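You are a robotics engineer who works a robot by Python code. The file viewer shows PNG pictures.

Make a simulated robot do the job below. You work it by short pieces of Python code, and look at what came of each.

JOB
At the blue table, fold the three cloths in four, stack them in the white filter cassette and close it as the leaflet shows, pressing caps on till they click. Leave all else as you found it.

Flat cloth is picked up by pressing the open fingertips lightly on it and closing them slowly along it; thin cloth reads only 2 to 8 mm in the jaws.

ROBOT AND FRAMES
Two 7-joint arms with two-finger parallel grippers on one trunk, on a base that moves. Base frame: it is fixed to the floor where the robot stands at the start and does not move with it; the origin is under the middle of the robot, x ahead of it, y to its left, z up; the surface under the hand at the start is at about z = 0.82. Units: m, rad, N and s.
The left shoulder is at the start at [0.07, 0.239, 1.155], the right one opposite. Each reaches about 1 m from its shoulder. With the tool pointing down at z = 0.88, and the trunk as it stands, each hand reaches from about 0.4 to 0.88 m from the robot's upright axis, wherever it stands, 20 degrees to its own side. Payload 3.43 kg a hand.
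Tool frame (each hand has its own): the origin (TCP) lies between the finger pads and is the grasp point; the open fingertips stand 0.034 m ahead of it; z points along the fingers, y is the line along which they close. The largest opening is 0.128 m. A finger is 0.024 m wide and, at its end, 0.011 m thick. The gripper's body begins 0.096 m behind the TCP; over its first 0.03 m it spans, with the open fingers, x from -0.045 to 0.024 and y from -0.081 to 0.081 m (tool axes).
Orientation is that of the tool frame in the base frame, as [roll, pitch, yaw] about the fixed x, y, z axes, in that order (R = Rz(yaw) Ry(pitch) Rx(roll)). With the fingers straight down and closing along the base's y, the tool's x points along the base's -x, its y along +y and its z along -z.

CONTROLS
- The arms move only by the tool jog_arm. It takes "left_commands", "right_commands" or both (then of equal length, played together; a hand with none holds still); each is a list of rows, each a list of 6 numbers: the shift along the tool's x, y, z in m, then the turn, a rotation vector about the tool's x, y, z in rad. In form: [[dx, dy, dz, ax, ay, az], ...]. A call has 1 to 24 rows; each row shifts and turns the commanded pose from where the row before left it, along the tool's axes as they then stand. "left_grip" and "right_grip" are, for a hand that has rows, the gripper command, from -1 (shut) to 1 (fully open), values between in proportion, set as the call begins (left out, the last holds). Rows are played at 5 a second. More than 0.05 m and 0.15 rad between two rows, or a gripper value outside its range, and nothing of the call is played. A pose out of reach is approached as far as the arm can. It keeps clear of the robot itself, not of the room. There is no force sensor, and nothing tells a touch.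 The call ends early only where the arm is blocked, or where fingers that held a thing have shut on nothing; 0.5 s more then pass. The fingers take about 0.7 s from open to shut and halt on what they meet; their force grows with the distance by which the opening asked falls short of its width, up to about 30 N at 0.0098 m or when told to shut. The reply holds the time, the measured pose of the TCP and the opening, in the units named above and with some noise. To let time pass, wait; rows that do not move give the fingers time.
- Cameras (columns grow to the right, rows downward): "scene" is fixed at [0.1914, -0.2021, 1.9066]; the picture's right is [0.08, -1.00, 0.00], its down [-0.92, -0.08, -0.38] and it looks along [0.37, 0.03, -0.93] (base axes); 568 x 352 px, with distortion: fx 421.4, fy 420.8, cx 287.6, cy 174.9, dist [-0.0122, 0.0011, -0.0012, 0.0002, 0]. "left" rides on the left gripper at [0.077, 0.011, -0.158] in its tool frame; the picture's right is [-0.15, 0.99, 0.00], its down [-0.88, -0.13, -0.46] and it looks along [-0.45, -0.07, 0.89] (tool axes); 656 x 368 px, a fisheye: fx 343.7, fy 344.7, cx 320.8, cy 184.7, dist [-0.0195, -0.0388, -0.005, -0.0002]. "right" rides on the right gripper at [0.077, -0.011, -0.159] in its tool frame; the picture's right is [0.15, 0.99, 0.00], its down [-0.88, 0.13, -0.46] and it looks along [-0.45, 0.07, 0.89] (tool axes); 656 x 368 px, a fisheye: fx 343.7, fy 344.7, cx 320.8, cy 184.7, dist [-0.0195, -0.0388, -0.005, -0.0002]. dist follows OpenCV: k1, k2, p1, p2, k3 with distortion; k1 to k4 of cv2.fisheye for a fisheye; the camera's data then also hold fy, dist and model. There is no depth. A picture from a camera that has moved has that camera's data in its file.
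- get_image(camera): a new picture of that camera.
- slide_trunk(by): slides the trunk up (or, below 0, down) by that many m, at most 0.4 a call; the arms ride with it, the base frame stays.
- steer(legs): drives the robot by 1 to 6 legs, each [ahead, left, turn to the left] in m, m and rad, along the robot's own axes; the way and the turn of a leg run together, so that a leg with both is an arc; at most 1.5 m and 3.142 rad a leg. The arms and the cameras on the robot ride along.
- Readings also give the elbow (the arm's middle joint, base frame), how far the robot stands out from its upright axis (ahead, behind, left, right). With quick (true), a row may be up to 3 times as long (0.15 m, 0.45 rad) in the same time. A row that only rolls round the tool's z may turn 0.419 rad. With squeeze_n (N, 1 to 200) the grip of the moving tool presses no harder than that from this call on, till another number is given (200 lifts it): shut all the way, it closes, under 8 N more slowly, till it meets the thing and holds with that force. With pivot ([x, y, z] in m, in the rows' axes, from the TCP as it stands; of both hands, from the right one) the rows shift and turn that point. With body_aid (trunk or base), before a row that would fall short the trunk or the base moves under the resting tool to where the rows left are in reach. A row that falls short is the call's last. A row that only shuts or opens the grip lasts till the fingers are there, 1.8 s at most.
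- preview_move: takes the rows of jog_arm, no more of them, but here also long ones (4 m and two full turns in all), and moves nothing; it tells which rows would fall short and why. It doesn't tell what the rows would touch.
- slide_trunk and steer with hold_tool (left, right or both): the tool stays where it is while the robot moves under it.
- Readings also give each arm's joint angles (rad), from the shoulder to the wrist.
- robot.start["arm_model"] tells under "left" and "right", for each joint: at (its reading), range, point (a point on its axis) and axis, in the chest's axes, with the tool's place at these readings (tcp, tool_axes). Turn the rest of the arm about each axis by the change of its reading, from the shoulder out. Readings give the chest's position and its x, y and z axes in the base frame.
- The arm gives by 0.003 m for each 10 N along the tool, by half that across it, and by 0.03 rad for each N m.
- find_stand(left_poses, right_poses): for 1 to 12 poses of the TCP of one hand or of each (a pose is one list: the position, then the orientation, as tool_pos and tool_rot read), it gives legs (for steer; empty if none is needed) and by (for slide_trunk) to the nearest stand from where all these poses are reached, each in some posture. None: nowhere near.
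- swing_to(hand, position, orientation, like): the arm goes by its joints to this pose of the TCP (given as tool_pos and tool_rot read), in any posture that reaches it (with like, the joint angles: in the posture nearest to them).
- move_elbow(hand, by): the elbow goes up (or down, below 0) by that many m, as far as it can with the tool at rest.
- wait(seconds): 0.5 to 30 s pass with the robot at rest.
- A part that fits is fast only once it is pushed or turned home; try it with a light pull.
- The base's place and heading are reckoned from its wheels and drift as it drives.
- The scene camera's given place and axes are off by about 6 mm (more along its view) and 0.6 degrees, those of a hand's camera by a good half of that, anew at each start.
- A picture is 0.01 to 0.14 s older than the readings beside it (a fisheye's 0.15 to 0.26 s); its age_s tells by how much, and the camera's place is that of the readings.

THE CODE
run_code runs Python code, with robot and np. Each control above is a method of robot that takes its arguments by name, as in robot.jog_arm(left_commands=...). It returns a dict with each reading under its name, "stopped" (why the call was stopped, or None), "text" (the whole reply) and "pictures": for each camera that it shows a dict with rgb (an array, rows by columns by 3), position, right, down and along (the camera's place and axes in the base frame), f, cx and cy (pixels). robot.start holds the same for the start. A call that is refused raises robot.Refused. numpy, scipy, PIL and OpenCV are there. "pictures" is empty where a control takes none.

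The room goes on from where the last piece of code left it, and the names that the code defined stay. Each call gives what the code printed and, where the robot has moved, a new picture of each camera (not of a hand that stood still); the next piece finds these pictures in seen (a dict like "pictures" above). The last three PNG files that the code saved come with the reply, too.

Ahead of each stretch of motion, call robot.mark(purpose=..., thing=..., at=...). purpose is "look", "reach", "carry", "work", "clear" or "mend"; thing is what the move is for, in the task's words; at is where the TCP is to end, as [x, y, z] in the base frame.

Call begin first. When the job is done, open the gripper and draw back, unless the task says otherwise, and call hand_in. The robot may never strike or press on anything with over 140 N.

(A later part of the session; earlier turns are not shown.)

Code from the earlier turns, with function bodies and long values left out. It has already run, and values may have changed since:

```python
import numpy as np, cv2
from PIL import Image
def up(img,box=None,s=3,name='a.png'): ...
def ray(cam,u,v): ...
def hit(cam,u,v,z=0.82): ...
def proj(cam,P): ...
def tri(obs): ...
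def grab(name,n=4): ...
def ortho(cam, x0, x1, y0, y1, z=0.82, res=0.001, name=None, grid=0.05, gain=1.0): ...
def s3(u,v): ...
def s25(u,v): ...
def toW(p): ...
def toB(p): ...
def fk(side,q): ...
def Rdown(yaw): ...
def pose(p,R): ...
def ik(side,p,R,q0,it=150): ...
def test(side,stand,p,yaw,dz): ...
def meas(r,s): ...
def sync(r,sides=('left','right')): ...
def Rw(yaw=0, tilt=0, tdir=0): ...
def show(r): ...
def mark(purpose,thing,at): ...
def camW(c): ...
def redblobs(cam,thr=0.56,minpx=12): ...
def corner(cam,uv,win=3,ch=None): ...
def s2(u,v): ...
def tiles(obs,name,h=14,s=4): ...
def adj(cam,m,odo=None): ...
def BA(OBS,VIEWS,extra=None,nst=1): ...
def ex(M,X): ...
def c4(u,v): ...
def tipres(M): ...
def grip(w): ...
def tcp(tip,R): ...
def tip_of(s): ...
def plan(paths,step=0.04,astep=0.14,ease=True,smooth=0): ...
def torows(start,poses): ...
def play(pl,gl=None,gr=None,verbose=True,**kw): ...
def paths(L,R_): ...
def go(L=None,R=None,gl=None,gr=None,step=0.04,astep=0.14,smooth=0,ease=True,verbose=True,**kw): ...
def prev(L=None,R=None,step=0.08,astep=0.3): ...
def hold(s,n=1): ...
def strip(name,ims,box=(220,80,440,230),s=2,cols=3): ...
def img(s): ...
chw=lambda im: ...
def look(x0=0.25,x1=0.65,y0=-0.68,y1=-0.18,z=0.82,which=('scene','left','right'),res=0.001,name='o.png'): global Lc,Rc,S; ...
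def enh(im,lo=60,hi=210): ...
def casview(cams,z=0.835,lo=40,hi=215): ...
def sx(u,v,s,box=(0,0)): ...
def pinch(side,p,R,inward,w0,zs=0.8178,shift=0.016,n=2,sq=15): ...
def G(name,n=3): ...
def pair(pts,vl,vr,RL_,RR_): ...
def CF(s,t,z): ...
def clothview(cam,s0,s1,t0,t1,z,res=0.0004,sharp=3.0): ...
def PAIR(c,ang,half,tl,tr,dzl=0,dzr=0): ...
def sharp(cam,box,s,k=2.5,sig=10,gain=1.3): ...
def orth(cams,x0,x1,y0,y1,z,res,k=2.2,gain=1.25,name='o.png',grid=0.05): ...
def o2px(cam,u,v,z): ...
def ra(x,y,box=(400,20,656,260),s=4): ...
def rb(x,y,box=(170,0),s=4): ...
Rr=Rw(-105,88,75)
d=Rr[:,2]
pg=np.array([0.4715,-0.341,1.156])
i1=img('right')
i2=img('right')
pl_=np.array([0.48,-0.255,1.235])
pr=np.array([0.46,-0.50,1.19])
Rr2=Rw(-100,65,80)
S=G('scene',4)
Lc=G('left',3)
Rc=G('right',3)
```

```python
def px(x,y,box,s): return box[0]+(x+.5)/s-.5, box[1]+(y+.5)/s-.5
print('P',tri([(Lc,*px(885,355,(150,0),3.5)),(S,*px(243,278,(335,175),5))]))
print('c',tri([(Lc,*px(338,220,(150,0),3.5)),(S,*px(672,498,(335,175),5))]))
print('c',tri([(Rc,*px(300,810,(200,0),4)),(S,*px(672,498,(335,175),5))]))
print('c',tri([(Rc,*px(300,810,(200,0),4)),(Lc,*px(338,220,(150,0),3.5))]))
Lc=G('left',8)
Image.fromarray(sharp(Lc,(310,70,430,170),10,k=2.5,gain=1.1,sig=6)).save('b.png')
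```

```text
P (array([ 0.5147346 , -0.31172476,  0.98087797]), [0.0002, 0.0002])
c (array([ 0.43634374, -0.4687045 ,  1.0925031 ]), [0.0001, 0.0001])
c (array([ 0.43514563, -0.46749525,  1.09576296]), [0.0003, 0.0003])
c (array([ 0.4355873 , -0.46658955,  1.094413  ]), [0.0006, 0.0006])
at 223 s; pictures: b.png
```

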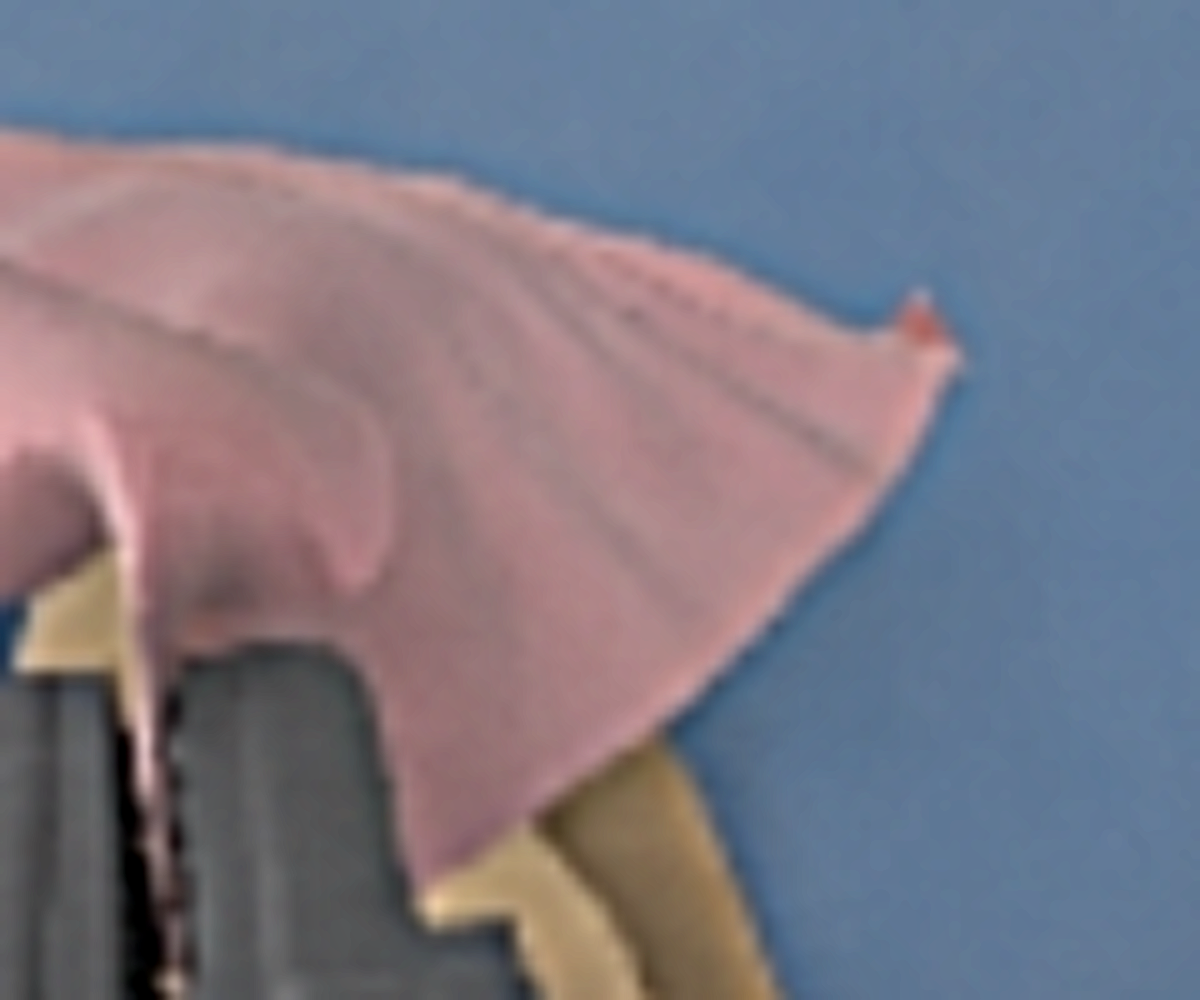

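```python
Lp=[([0.535,-0.255,1.10],Rw(0,30,-90)),([0.455,-0.255,0.99],Rw(0,25,-90)),([0.33,-0.255,0.915],Rw(0,20,-90))]
Rp=[([0.535,-0.507,1.07],Rw(-95,55,85)),([0.455,-0.51,0.975],Rw(-92,48,88)),([0.35,-0.51,0.915],Rw(-90,45,90))]
r=prev(Lp,Rp)
if 'short' not in r['text']:
    mark('mend','pink cloth',tcp(*Lp[-1]))
    go(Lp,Rp,step=0.03,smooth=1)
    look(0.22,0.66,-0.68,-0.18)
```

```text
every row is in reach
t=227.8 stopped=None
 l p=[ 0.3287 -0.2441  0.9475] tip=[ 0.3286 -0.2559  0.9156] err_mm=[-1.3 -0.8  0.6] err_deg=[-0.2  0.2  0.2] w=0.0024 q=[ 1.2   0.6  -1.93  2.31  0.85 -1.04  1.86] el=[0.38 0.16 1.25]
 r p=[ 0.3496 -0.5324  0.9401] tip=[ 0.3496 -0.5084  0.916 ] err_mm=[-0.4  1.7  1.1] err_deg=[-0.   0.1 -0.2] w=0.0021 q=[ 1.33  1.17 -2.21  2.08 -1.12  0.33 -1.34] el=[ 0.22 -0.92  1.33]
at 228 s; pictures: scene, right, left, o.png
```

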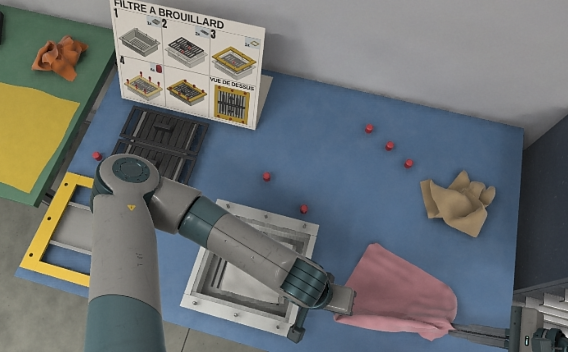

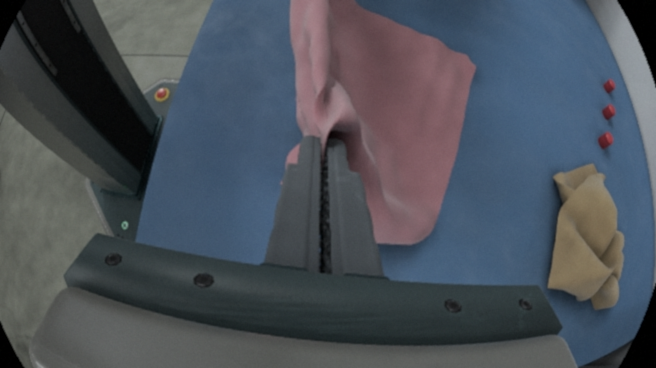

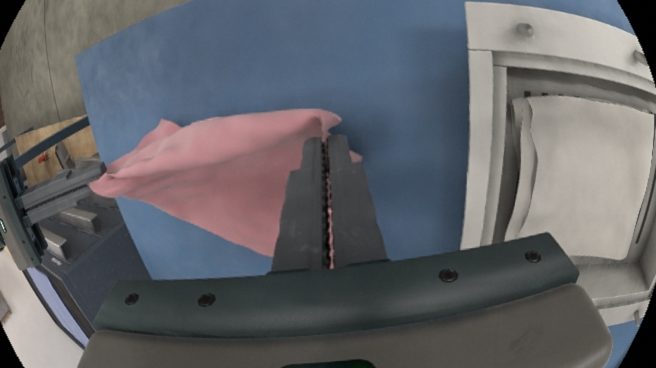

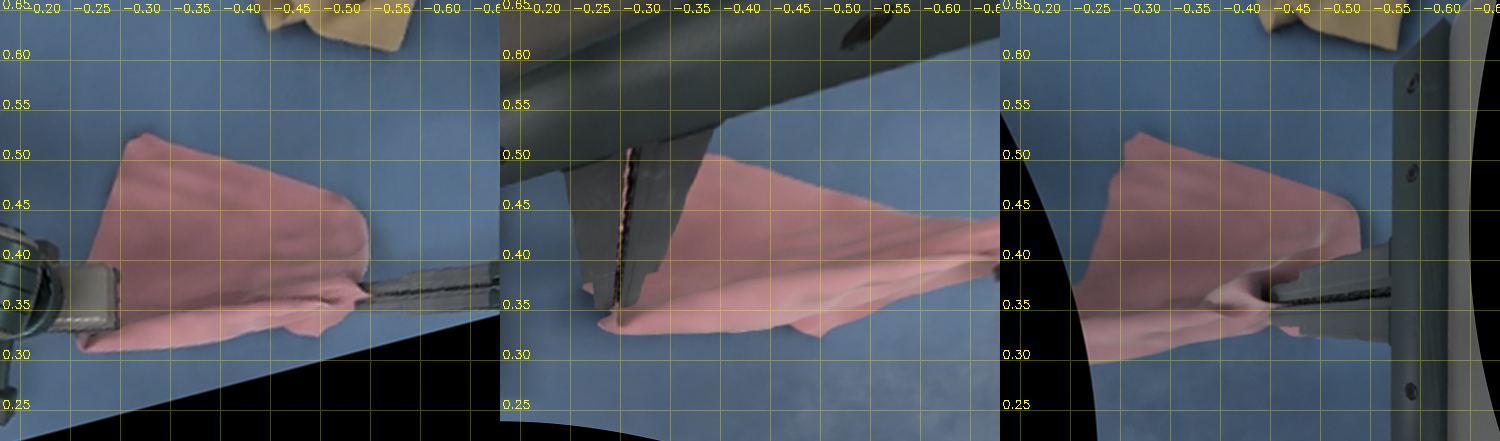

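```python
S=G('scene',6);Lc=G('left',5);Rc=G('right',5)
Image.fromarray(sharp(S,(325,230,475,350),8,k=2.5,gain=1.1)).save('a.png')
Image.fromarray(sharp(Lc,(70,80,380,270),4,k=3,gain=1.05)).save('b.png')
Image.fromarray(sharp(Rc,(260,0,500,260),4,k=3,gain=1.4)).save('c.png')
```

```text
at 228 s; pictures: a.png, b.png, c.png
```

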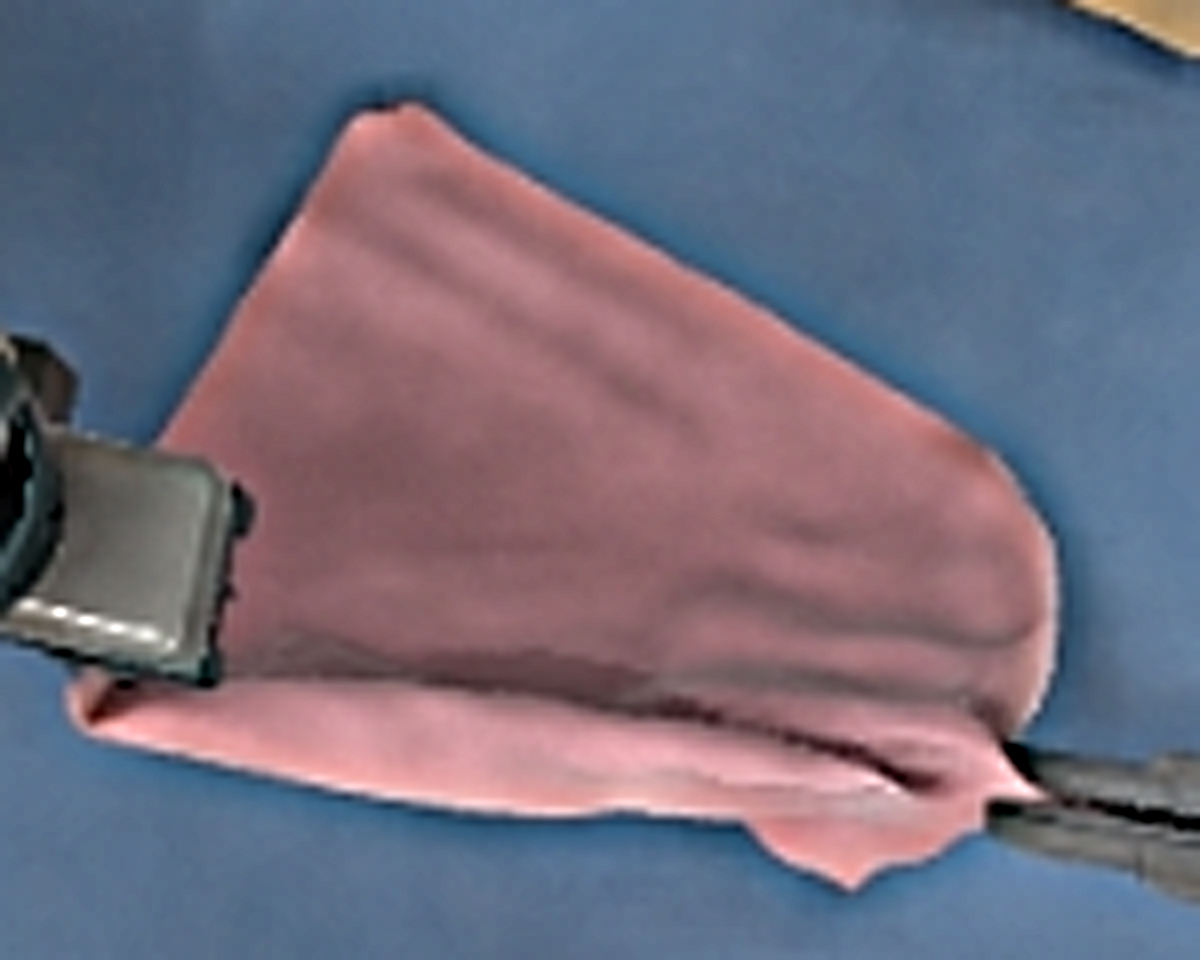

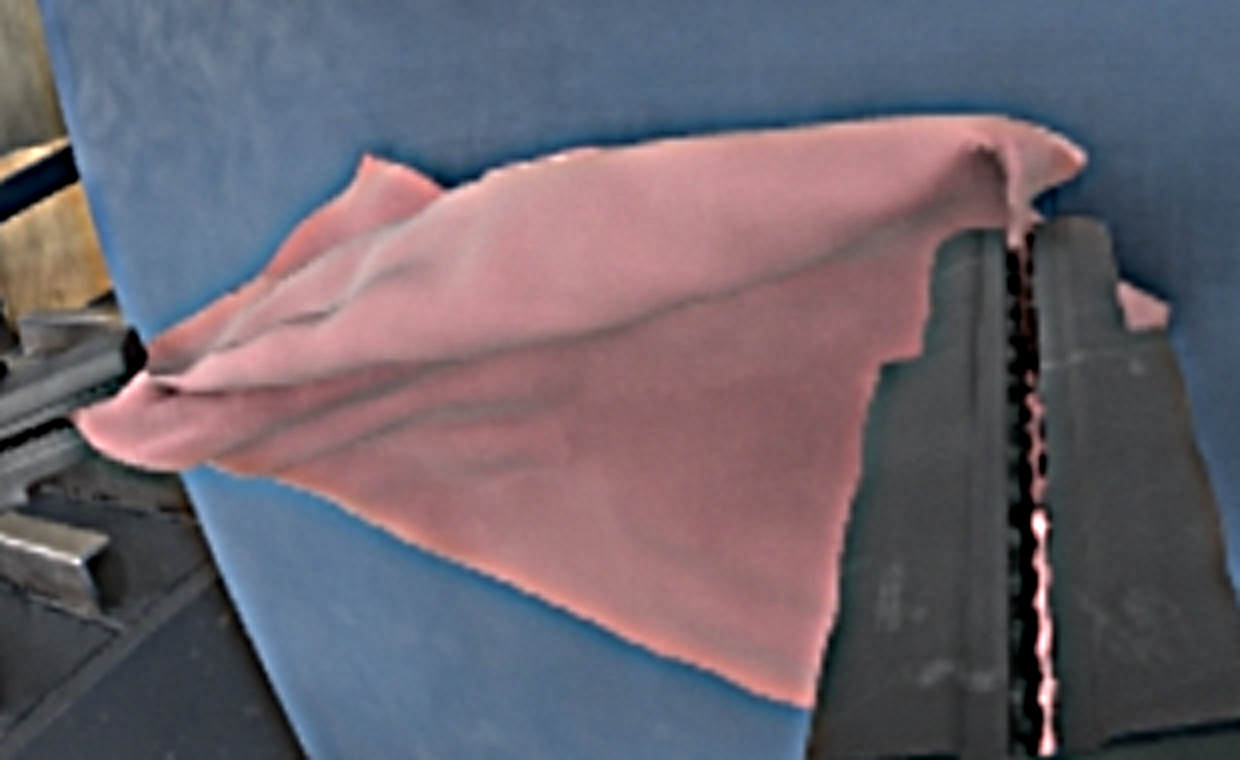

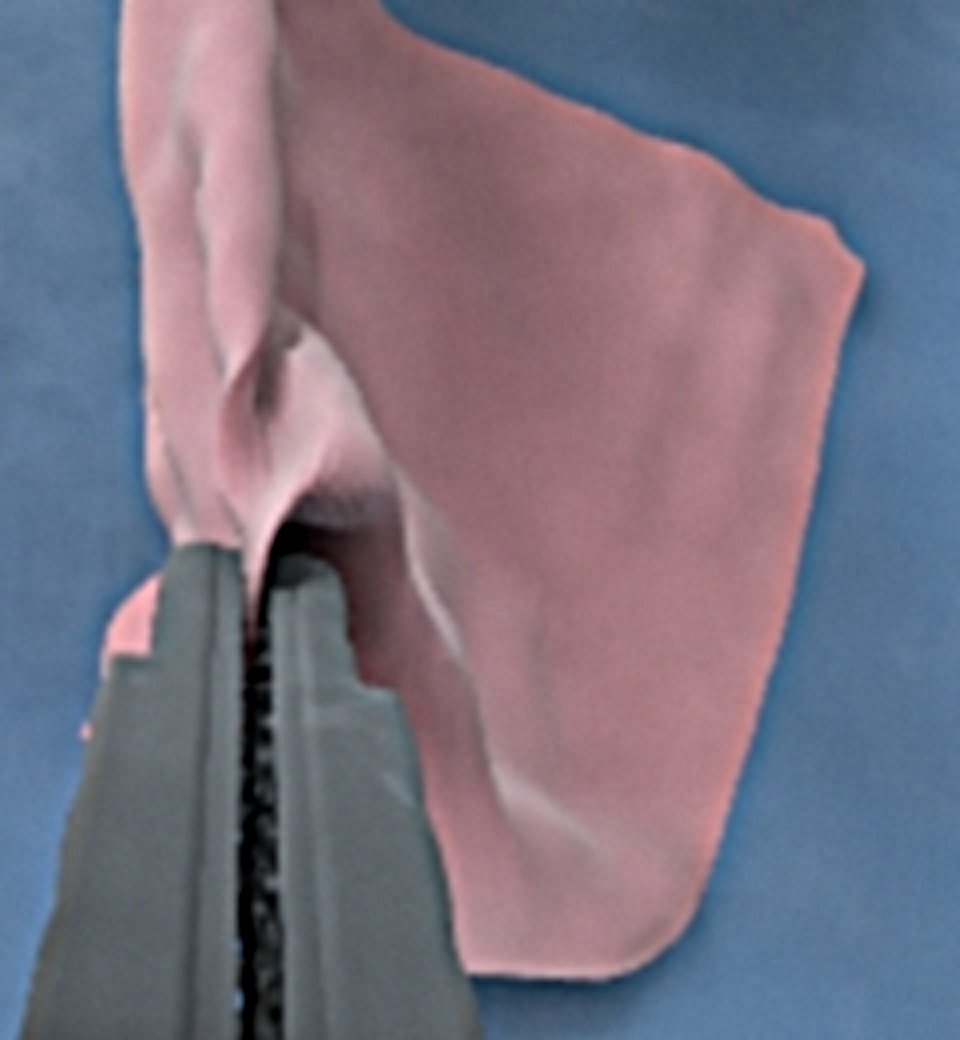

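```python
Lp=[([0.375,-0.265,0.895],Rw(-25,15,-90))]
Rp=[([0.39,-0.52,0.885],Rw(-90,38,90)),([0.42,-0.525,0.85],Rw(-90,30,90))]
Lp=[([0.355,-0.26,0.905],Rw(-12,18,-90))]+Lp
r=prev(Lp,Rp)
if 'short' not in r['text']:
    mark('mend','pink cloth',tcp(*Rp[-1]))
    go(Lp,Rp,step=0.025,smooth=1)
    play({'right':hold('right',1)},None,0.03)
    Rq=[([0.415,-0.545,0.885],Rw(-90,25,90)),([0.36,-0.52,0.91],Rw(-90,10,90))]
    mark('reach','pink cloth corner',tcp(*Rq[-1]))
    go(None,Rq,None,0.054,step=0.03,smooth=1)
    look(0.22,0.60,-0.66,-0.20)
    Image.fromarray(sharp(Rc,(160,0,520,260),3,k=2.5,gain=1.4)).save('c.png')
```

```text
every row is in reach
t=229.4 stopped=None
 l p=[ 0.3738 -0.2571  0.9291] tip=[ 0.3739 -0.2658  0.8962] err_mm=[-1.2 -0.9  1.3] err_deg=[ 0.1 -0.1  0.4] w=0.0024 q=[ 1.33  0.48 -2.04  2.15  0.96 -0.98  1.43] el=[0.42 0.11 1.29]
 r p=[ 0.4197 -0.54    0.8807] tip=[ 0.4198 -0.5229  0.8513] err_mm=[-0.3  2.   1.3] err_deg=[ 0.2 -0.1 -0.3] w=0.0024 q=[ 1.32  0.98 -2.17  1.91 -1.59  0.44 -0.81] el=[ 0.29 -0.88  1.31]
t=234.7 stopped=None
 l p=[ 0.3737 -0.2568  0.929 ] tip=[ 0.3737 -0.2655  0.8961] err_mm=[-1.3 -0.6  1.2] err_deg=[0.2 0.  0.4] w=0.0024 q=[ 1.33  0.48 -2.04  2.15  0.96 -0.98  1.43] el=[0.42 0.11 1.29]
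 r p=[ 0.4195 -0.5405  0.8806] tip=[ 0.4197 -0.5233  0.8512] err_mm=[-0.5  1.5  1.2] err_deg=[ 0.3 -0.1 -0.3] w=0.0304 q=[ 1.32  0.98 -2.17  1.91 -1.58  0.44 -0.81] el=[ 0.29 -0.88  1.31]
t=236.2 stopped=None
 l p=[ 0.3736 -0.2566  0.929 ] tip=[ 0.3737 -0.2653  0.8961] err_mm=[-1.4 -0.4  1.2] err_deg=[ 0.1 -0.1  0.4] w=0.0024 q=[ 1.33  0.48 -2.04  2.15  0.96 -0.98  1.43] el=[0.42 0.11 1.29]
 r p=[ 0.3601 -0.5242  0.9449] tip=[ 0.3603 -0.5183  0.9114] err_mm=[0.1 1.7 1.4] err_deg=[ 0.  -0.3 -0.1] w=0.0542 q=[ 1.38  0.94 -2.09  2.29 -2.14  0.99 -0.07] el=[ 0.3  -0.86  1.33]
at 236 s; pictures: scene, right, left, o.png, c.png
```

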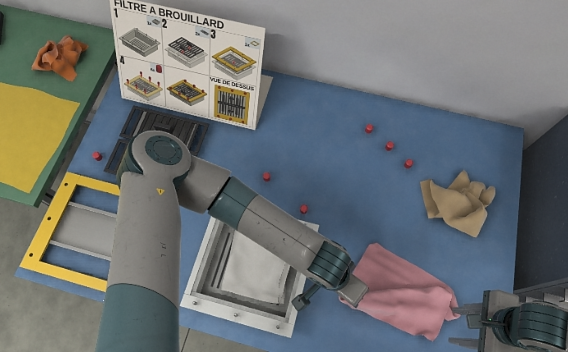

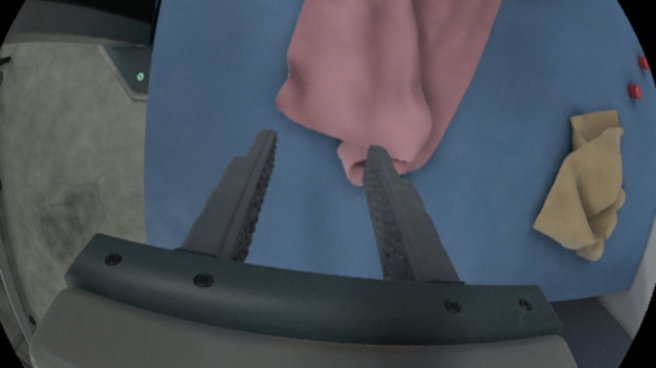

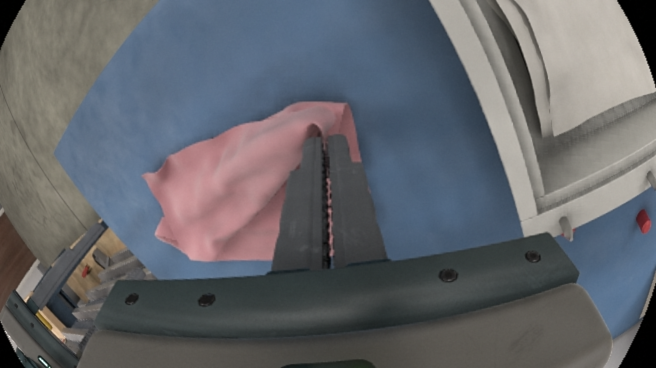

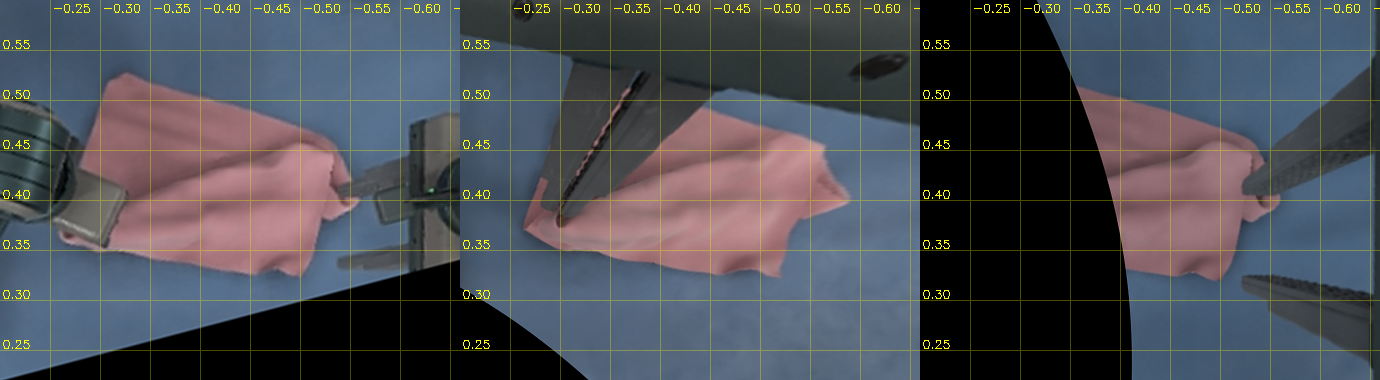

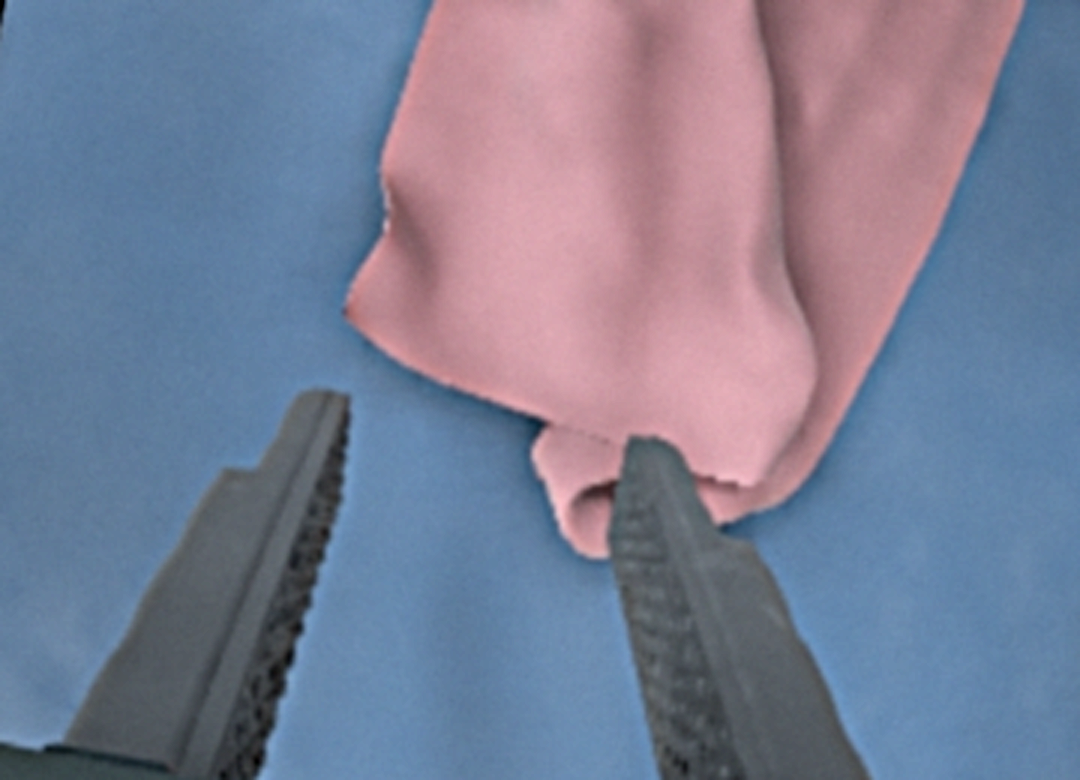

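```python
S=G('scene',6);Lc=G('left',6);Rc=G('right',5)
Image.fromarray(sharp(S,(330,230,470,350),8,k=2.5,gain=1.1)).save('a.png')
Image.fromarray(sharp(Lc,(250,85,390,195),9,k=3,gain=1.05,sig=6)).save('b.png')
print(tri([(Lc,347,103),(S,351,307)]))
print(hit(Lc,360,160),hit(Lc,145,177),hit(Rc,275.5,104))
```

```text
(array([ 0.37204264, -0.29193759,  0.76198325]), [0.0174, 0.0174])
[ 0.42152874 -0.28034562  0.82      ] [ 0.32803436 -0.51561552  0.82      ] [ 0.32084004 -0.49859857  0.82      ]
at 236 s; pictures: a.png, b.png
```

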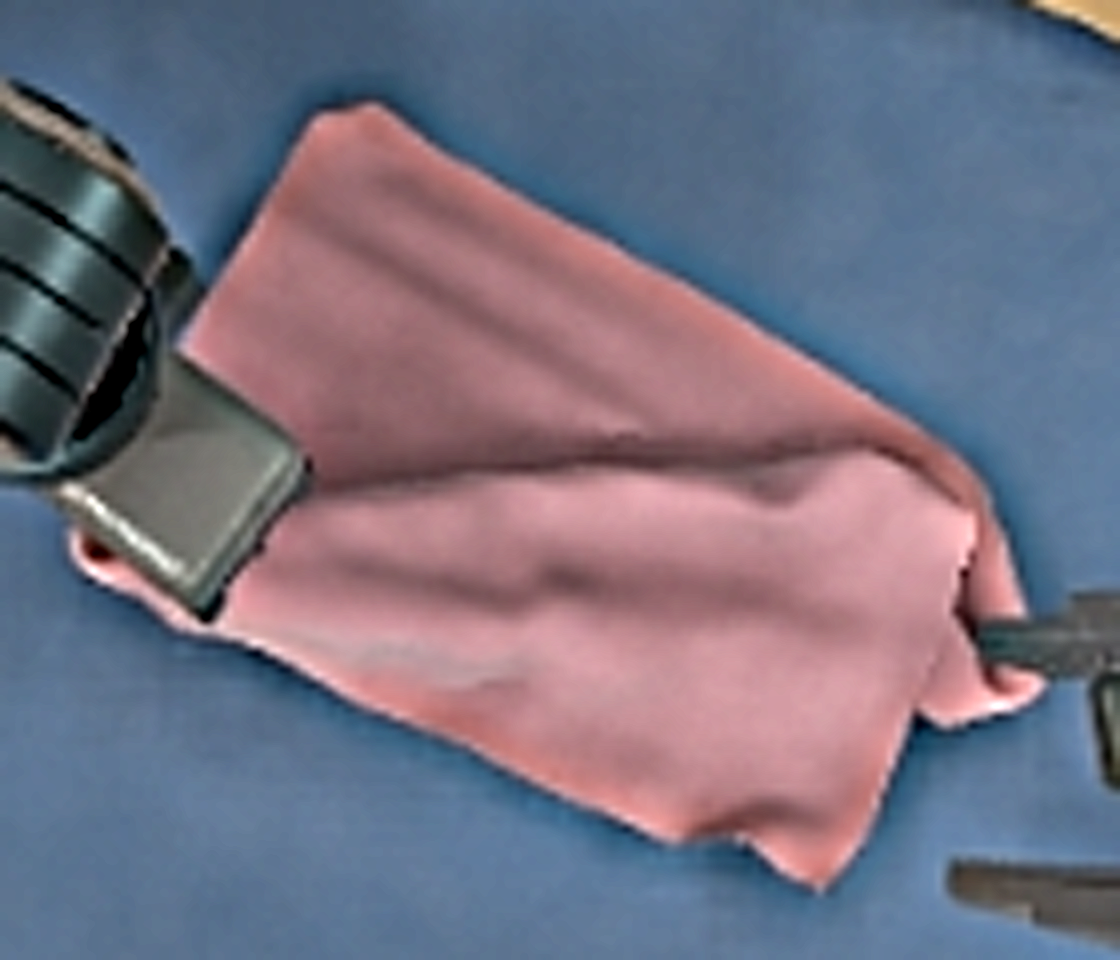

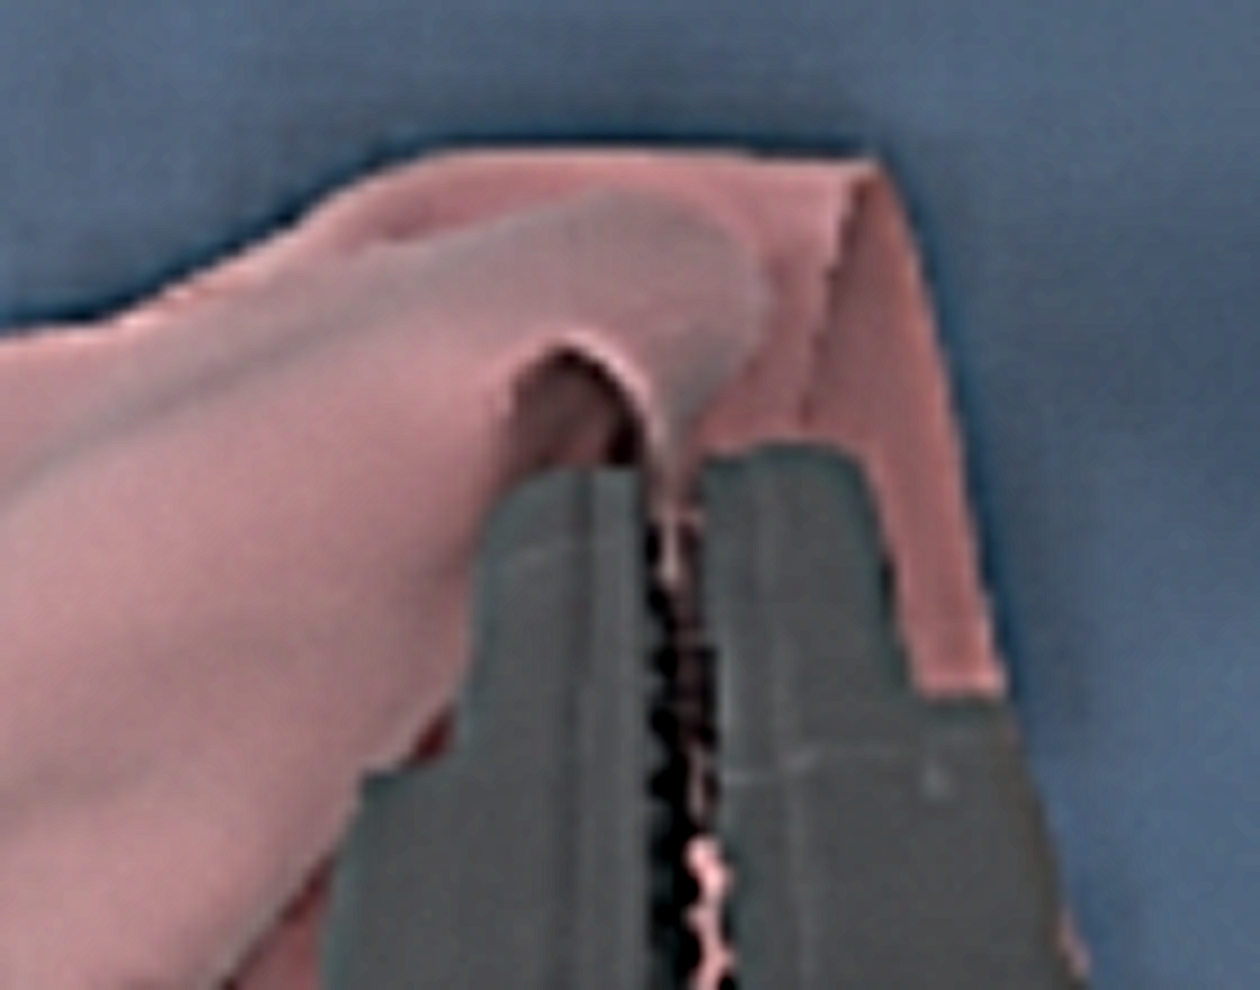

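```python
p,e=tri([(Lc,143,175.5),(Rc,275,104),(S,432.3,340.6)]);print(p,e)
print(tri([(Rc,275,104),(S,432.3,340.6)]))
orth([Rc],0.29,0.43,-0.56,-0.40,0.826,0.00025,grid=0.02)
inw=np.array([np.cos(np.radians(36)),np.sin(np.radians(36)),0])
Rg=Rw(-54,0,0); c=np.array([0.323,-0.499,0.8178])+inw*0.026
r=prev(None,[(c+[0,0,0.03],Rg),(c,Rg)])
```

```text
[ 0.32292398 -0.49677467  0.8349065 ] [0.001, 0.0013, 0.0008]
(array([ 0.32240315, -0.49704214,  0.83348384]), [0.0009, 0.0009])
every row is in reach
at 236 s; pictures: scene, o.png
```

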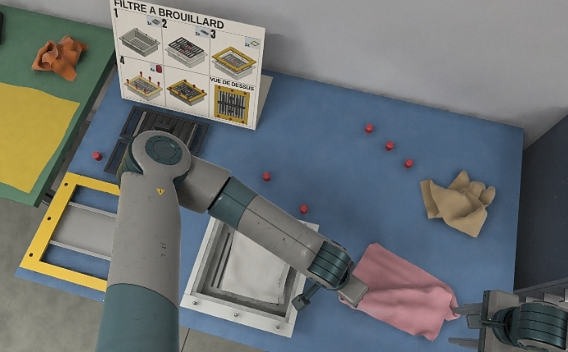

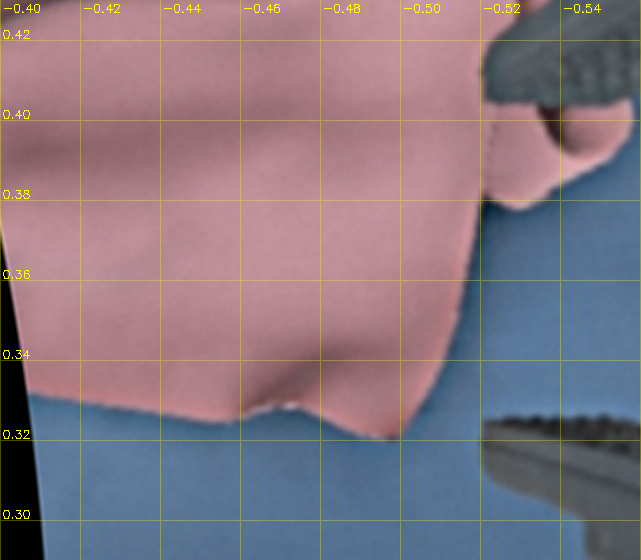

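```python
c=np.array([0.3225,-0.4975,0.8178])+inw*0.0215
mark('reach','pink cloth corner',tcp(c,Rg))
go(None,[(c+[0,0,0.04],Rg)],None,0.052,verbose=False)
ims=pinch('right',c,Rg,inw,0.052,zs=0.8178,shift=0.006)
pr=np.array([0.37,-0.495,0.93])
mark('carry','pink cloth',tcp(pr,Rg))
go([([0.385,-0.265,0.94],Rw(-10,10,-90))],[(pr,Rw(-50,10,90))],step=0.025)
ims.append(img('right'))
Image.fromarray(np.hstack([i[30:230,220:430] for i in ims])).resize((1575,300)).save('a.png')
S=G('scene',4);Lc=G('left',3);Rc=G('right',3)
Image.fromarray(sharp(Lc,(90,30,420,270),3.5,k=2.5,gain=1.05)).save('b.png')
Image.fromarray(sharp(Rc,(200,0,540,240),3.5,k=2.5,gain=1.4)).save('c.png')
```

```text
t=239.5 stopped=None
 l p=[ 0.3732 -0.2562  0.9292] tip=[ 0.3733 -0.2649  0.8963] err_mm=[-1.8  0.   1.4] err_deg=[ 0.1 -0.1  0.4] w=0.0024 q=[ 1.33  0.48 -2.04  2.15  0.96 -0.98  1.43] el=[0.42 0.11 1.29]
 r p=[ 0.34   -0.4826  0.8551] tip=[ 0.3402 -0.4825  0.8211] err_mm=[0.1 2.3 3.3] err_deg=[ 0.1 -0.4  0.2] w=0.0511 q=[ 1.24  0.65 -2.18  2.15 -2.32  1.11 -0.43] el=[ 0.37 -0.77  1.26]
t=242.4 stopped=None
 l p=[ 0.3735 -0.2561  0.9291] tip=[ 0.3736 -0.2649  0.8962] err_mm=[-1.5  0.1  1.3] err_deg=[ 0.1 -0.1  0.4] w=0.0024 q=[ 1.33  0.48 -2.04  2.15  0.96 -0.98  1.43] el=[0.42 0.11 1.29]
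 r p=[ 0.3454 -0.4788  0.8552] tip=[ 0.3456 -0.4787  0.8212] err_mm=[0.6 2.5 3.4] err_deg=[ 0.2 -0.3  0.1] w=0.0021 q=[ 1.24  0.64 -2.18  2.14 -2.31  1.1  -0.44] el=[ 0.37 -0.77  1.26]
t=244.2 stopped=None
 l p=[ 0.3836 -0.2591  0.9744] tip=[ 0.3837 -0.265   0.9409] err_mm=[-1.4 -0.   0.9] err_deg=[ 0.1 -0.1  0.1] w=0.0024 q=[ 1.4   0.44 -1.97  2.18  1.11 -1.12  1.68] el=[0.43 0.1  1.32]
 r p=[ 0.3695 -0.4997  0.9651] tip=[ 0.3697 -0.4937  0.9316] err_mm=[-0.5  1.2  1.6] err_deg=[ 0.2 -0.3 -0.1] w=0.0021 q=[ 1.5   0.85 -2.17  2.31 -2.09  0.96 -0.68] el=[ 0.34 -0.84  1.35]
at 244 s; pictures: scene, right, left, a.png, b.png, c.png
```

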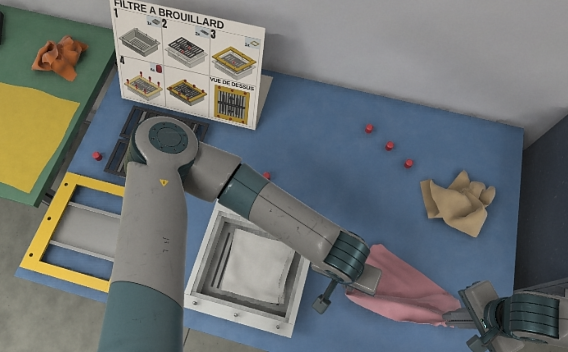

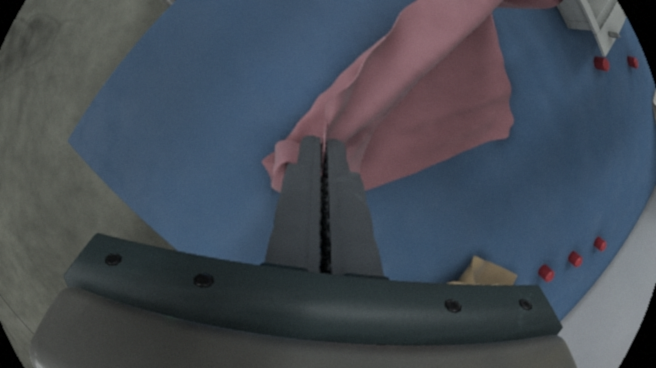

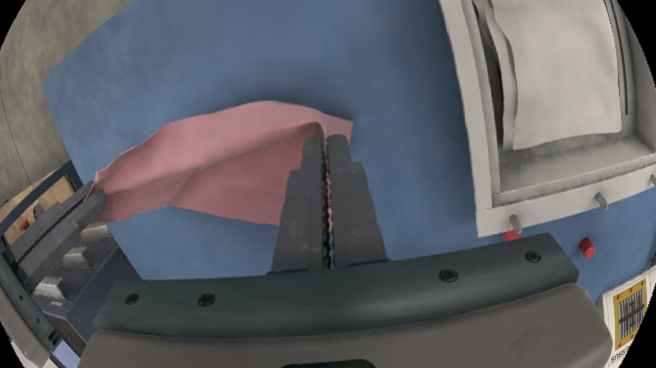

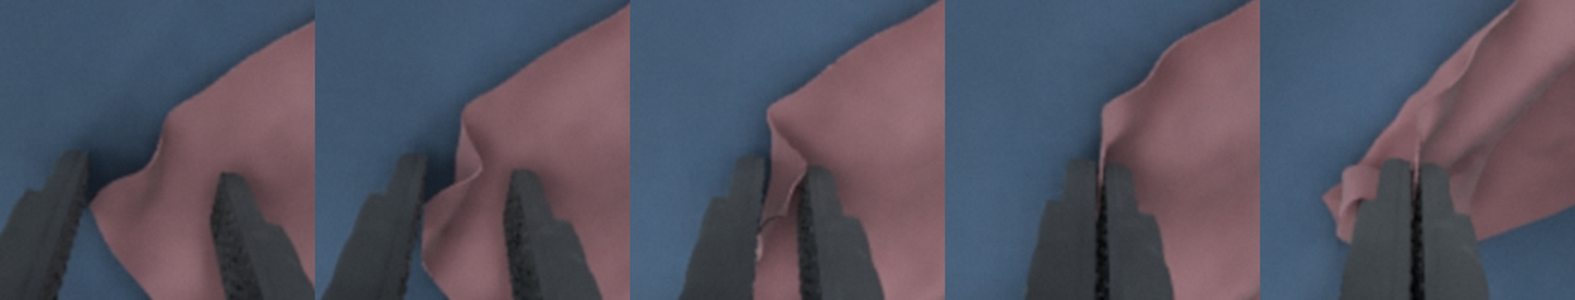

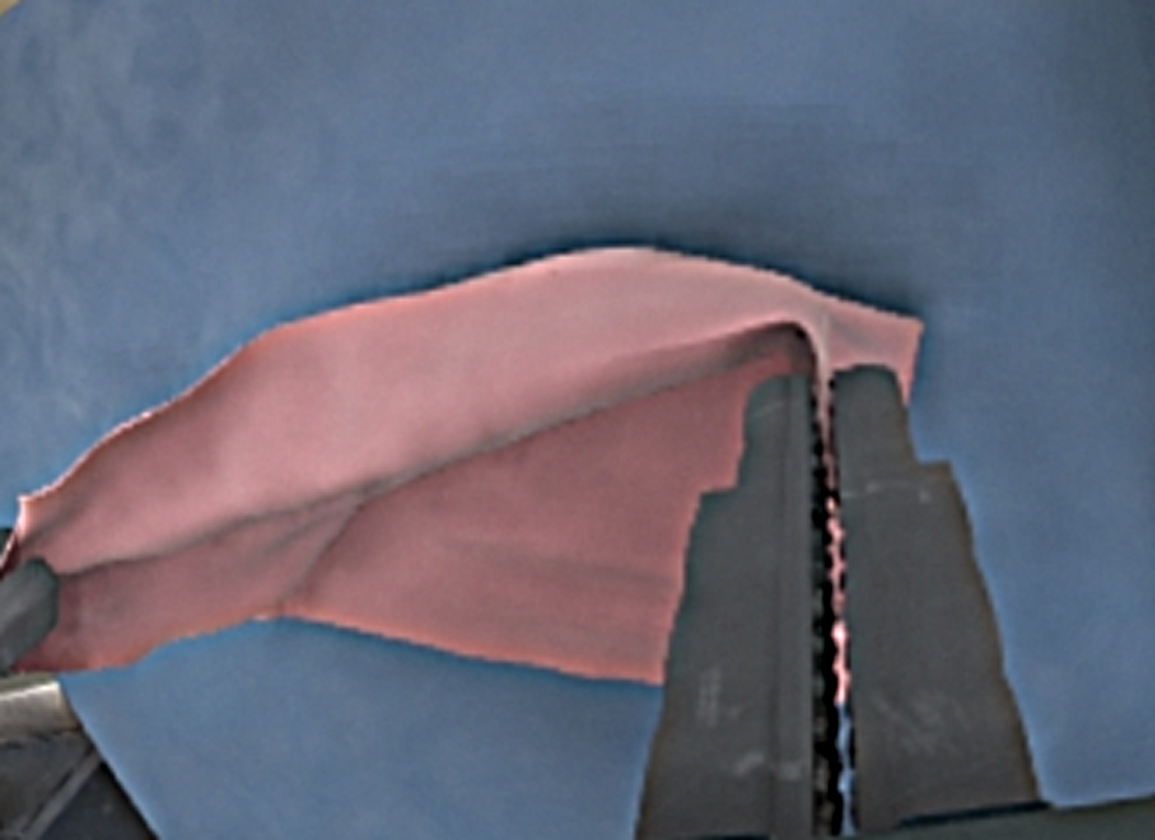

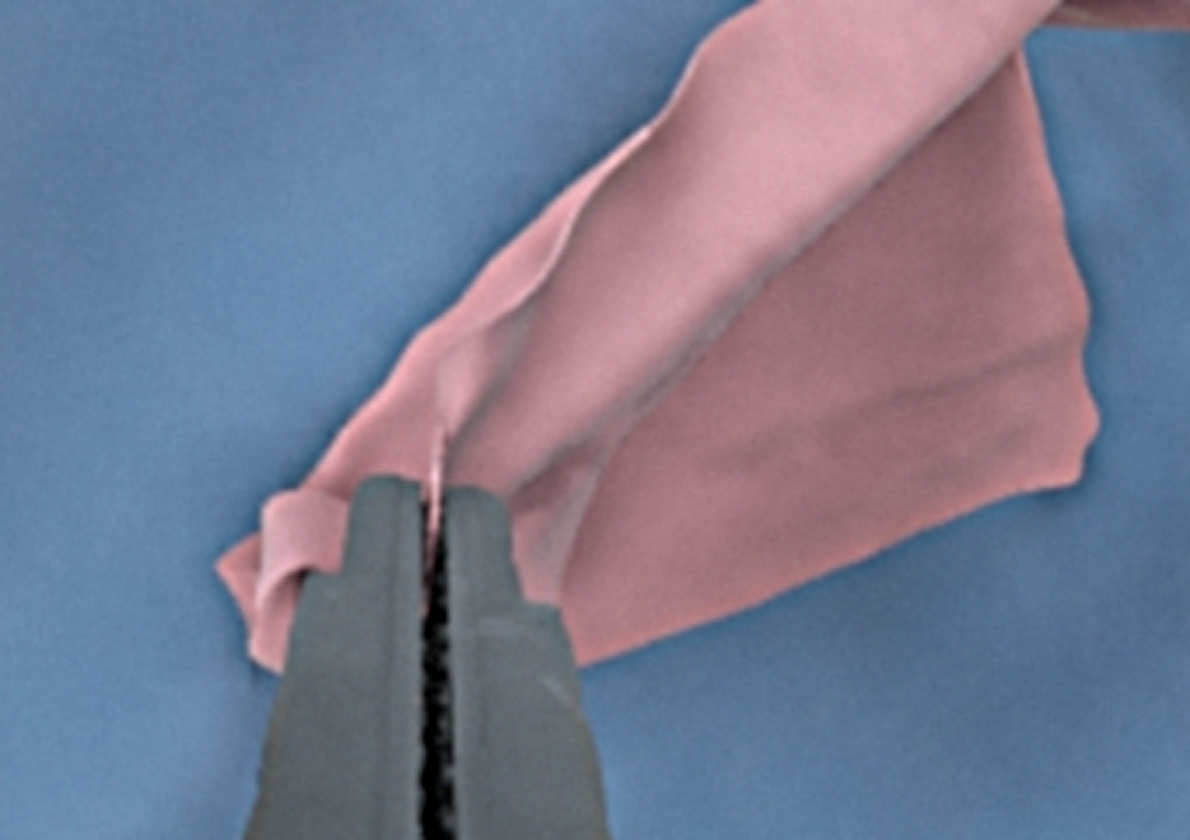

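```python
Lp=[([0.45,-0.27,1.08],Rw(10,12,-90)),([0.49,-0.275,1.21],Rw(25,15,-90))]
Rp=[([0.45,-0.505,1.08],Rw(-50,12,90)),([0.49,-0.515,1.21],Rw(-50,15,90))]
r=prev(Lp,Rp)
if 'short' not in r['text']:
    mark('carry','pink cloth',tcp(*Lp[-1]))
    go(Lp,Rp,step=0.035,smooth=1)
    S=G('scene',4);Lc=G('left',3);Rc=G('right',3)
    Image.fromarray(sharp(S,(350,170,568,330),5,k=2.5,gain=1.1)).save('a.png')
    Image.fromarray(sharp(Lc,(90,30,420,290),3.5,k=2.5,gain=1.05)).save('b.png')
    Image.fromarray(sharp(Rc,(200,0,540,260),3.5,k=2.5,gain=1.4)).save('c.png')
```

```text
every row is in reach
t=246.7 stopped=None
 l p=[ 0.4892 -0.2665  1.2436] tip=[ 0.489  -0.2752  1.2107] err_mm=[-0.8 -0.3  0.8] err_deg=[ 0.2  0.3 -0.1] w=0.0024 q=[ 1.78  0.52 -1.61  2.    1.78 -1.3   1.91] el=[0.42 0.13 1.47]
 r p=[ 0.4891 -0.5232  1.2447] tip=[ 0.4891 -0.5145  1.2118] err_mm=[-0.9  0.6  1.9] err_deg=[-0.1  0.1 -0.2] w=0.0021 q=[ 2.01  0.94 -1.92  2.07 -1.21  1.23 -1.22] el=[ 0.29 -0.86  1.5 ]
at 248 s; pictures: scene, right, left, a.png, b.png, c.png
```

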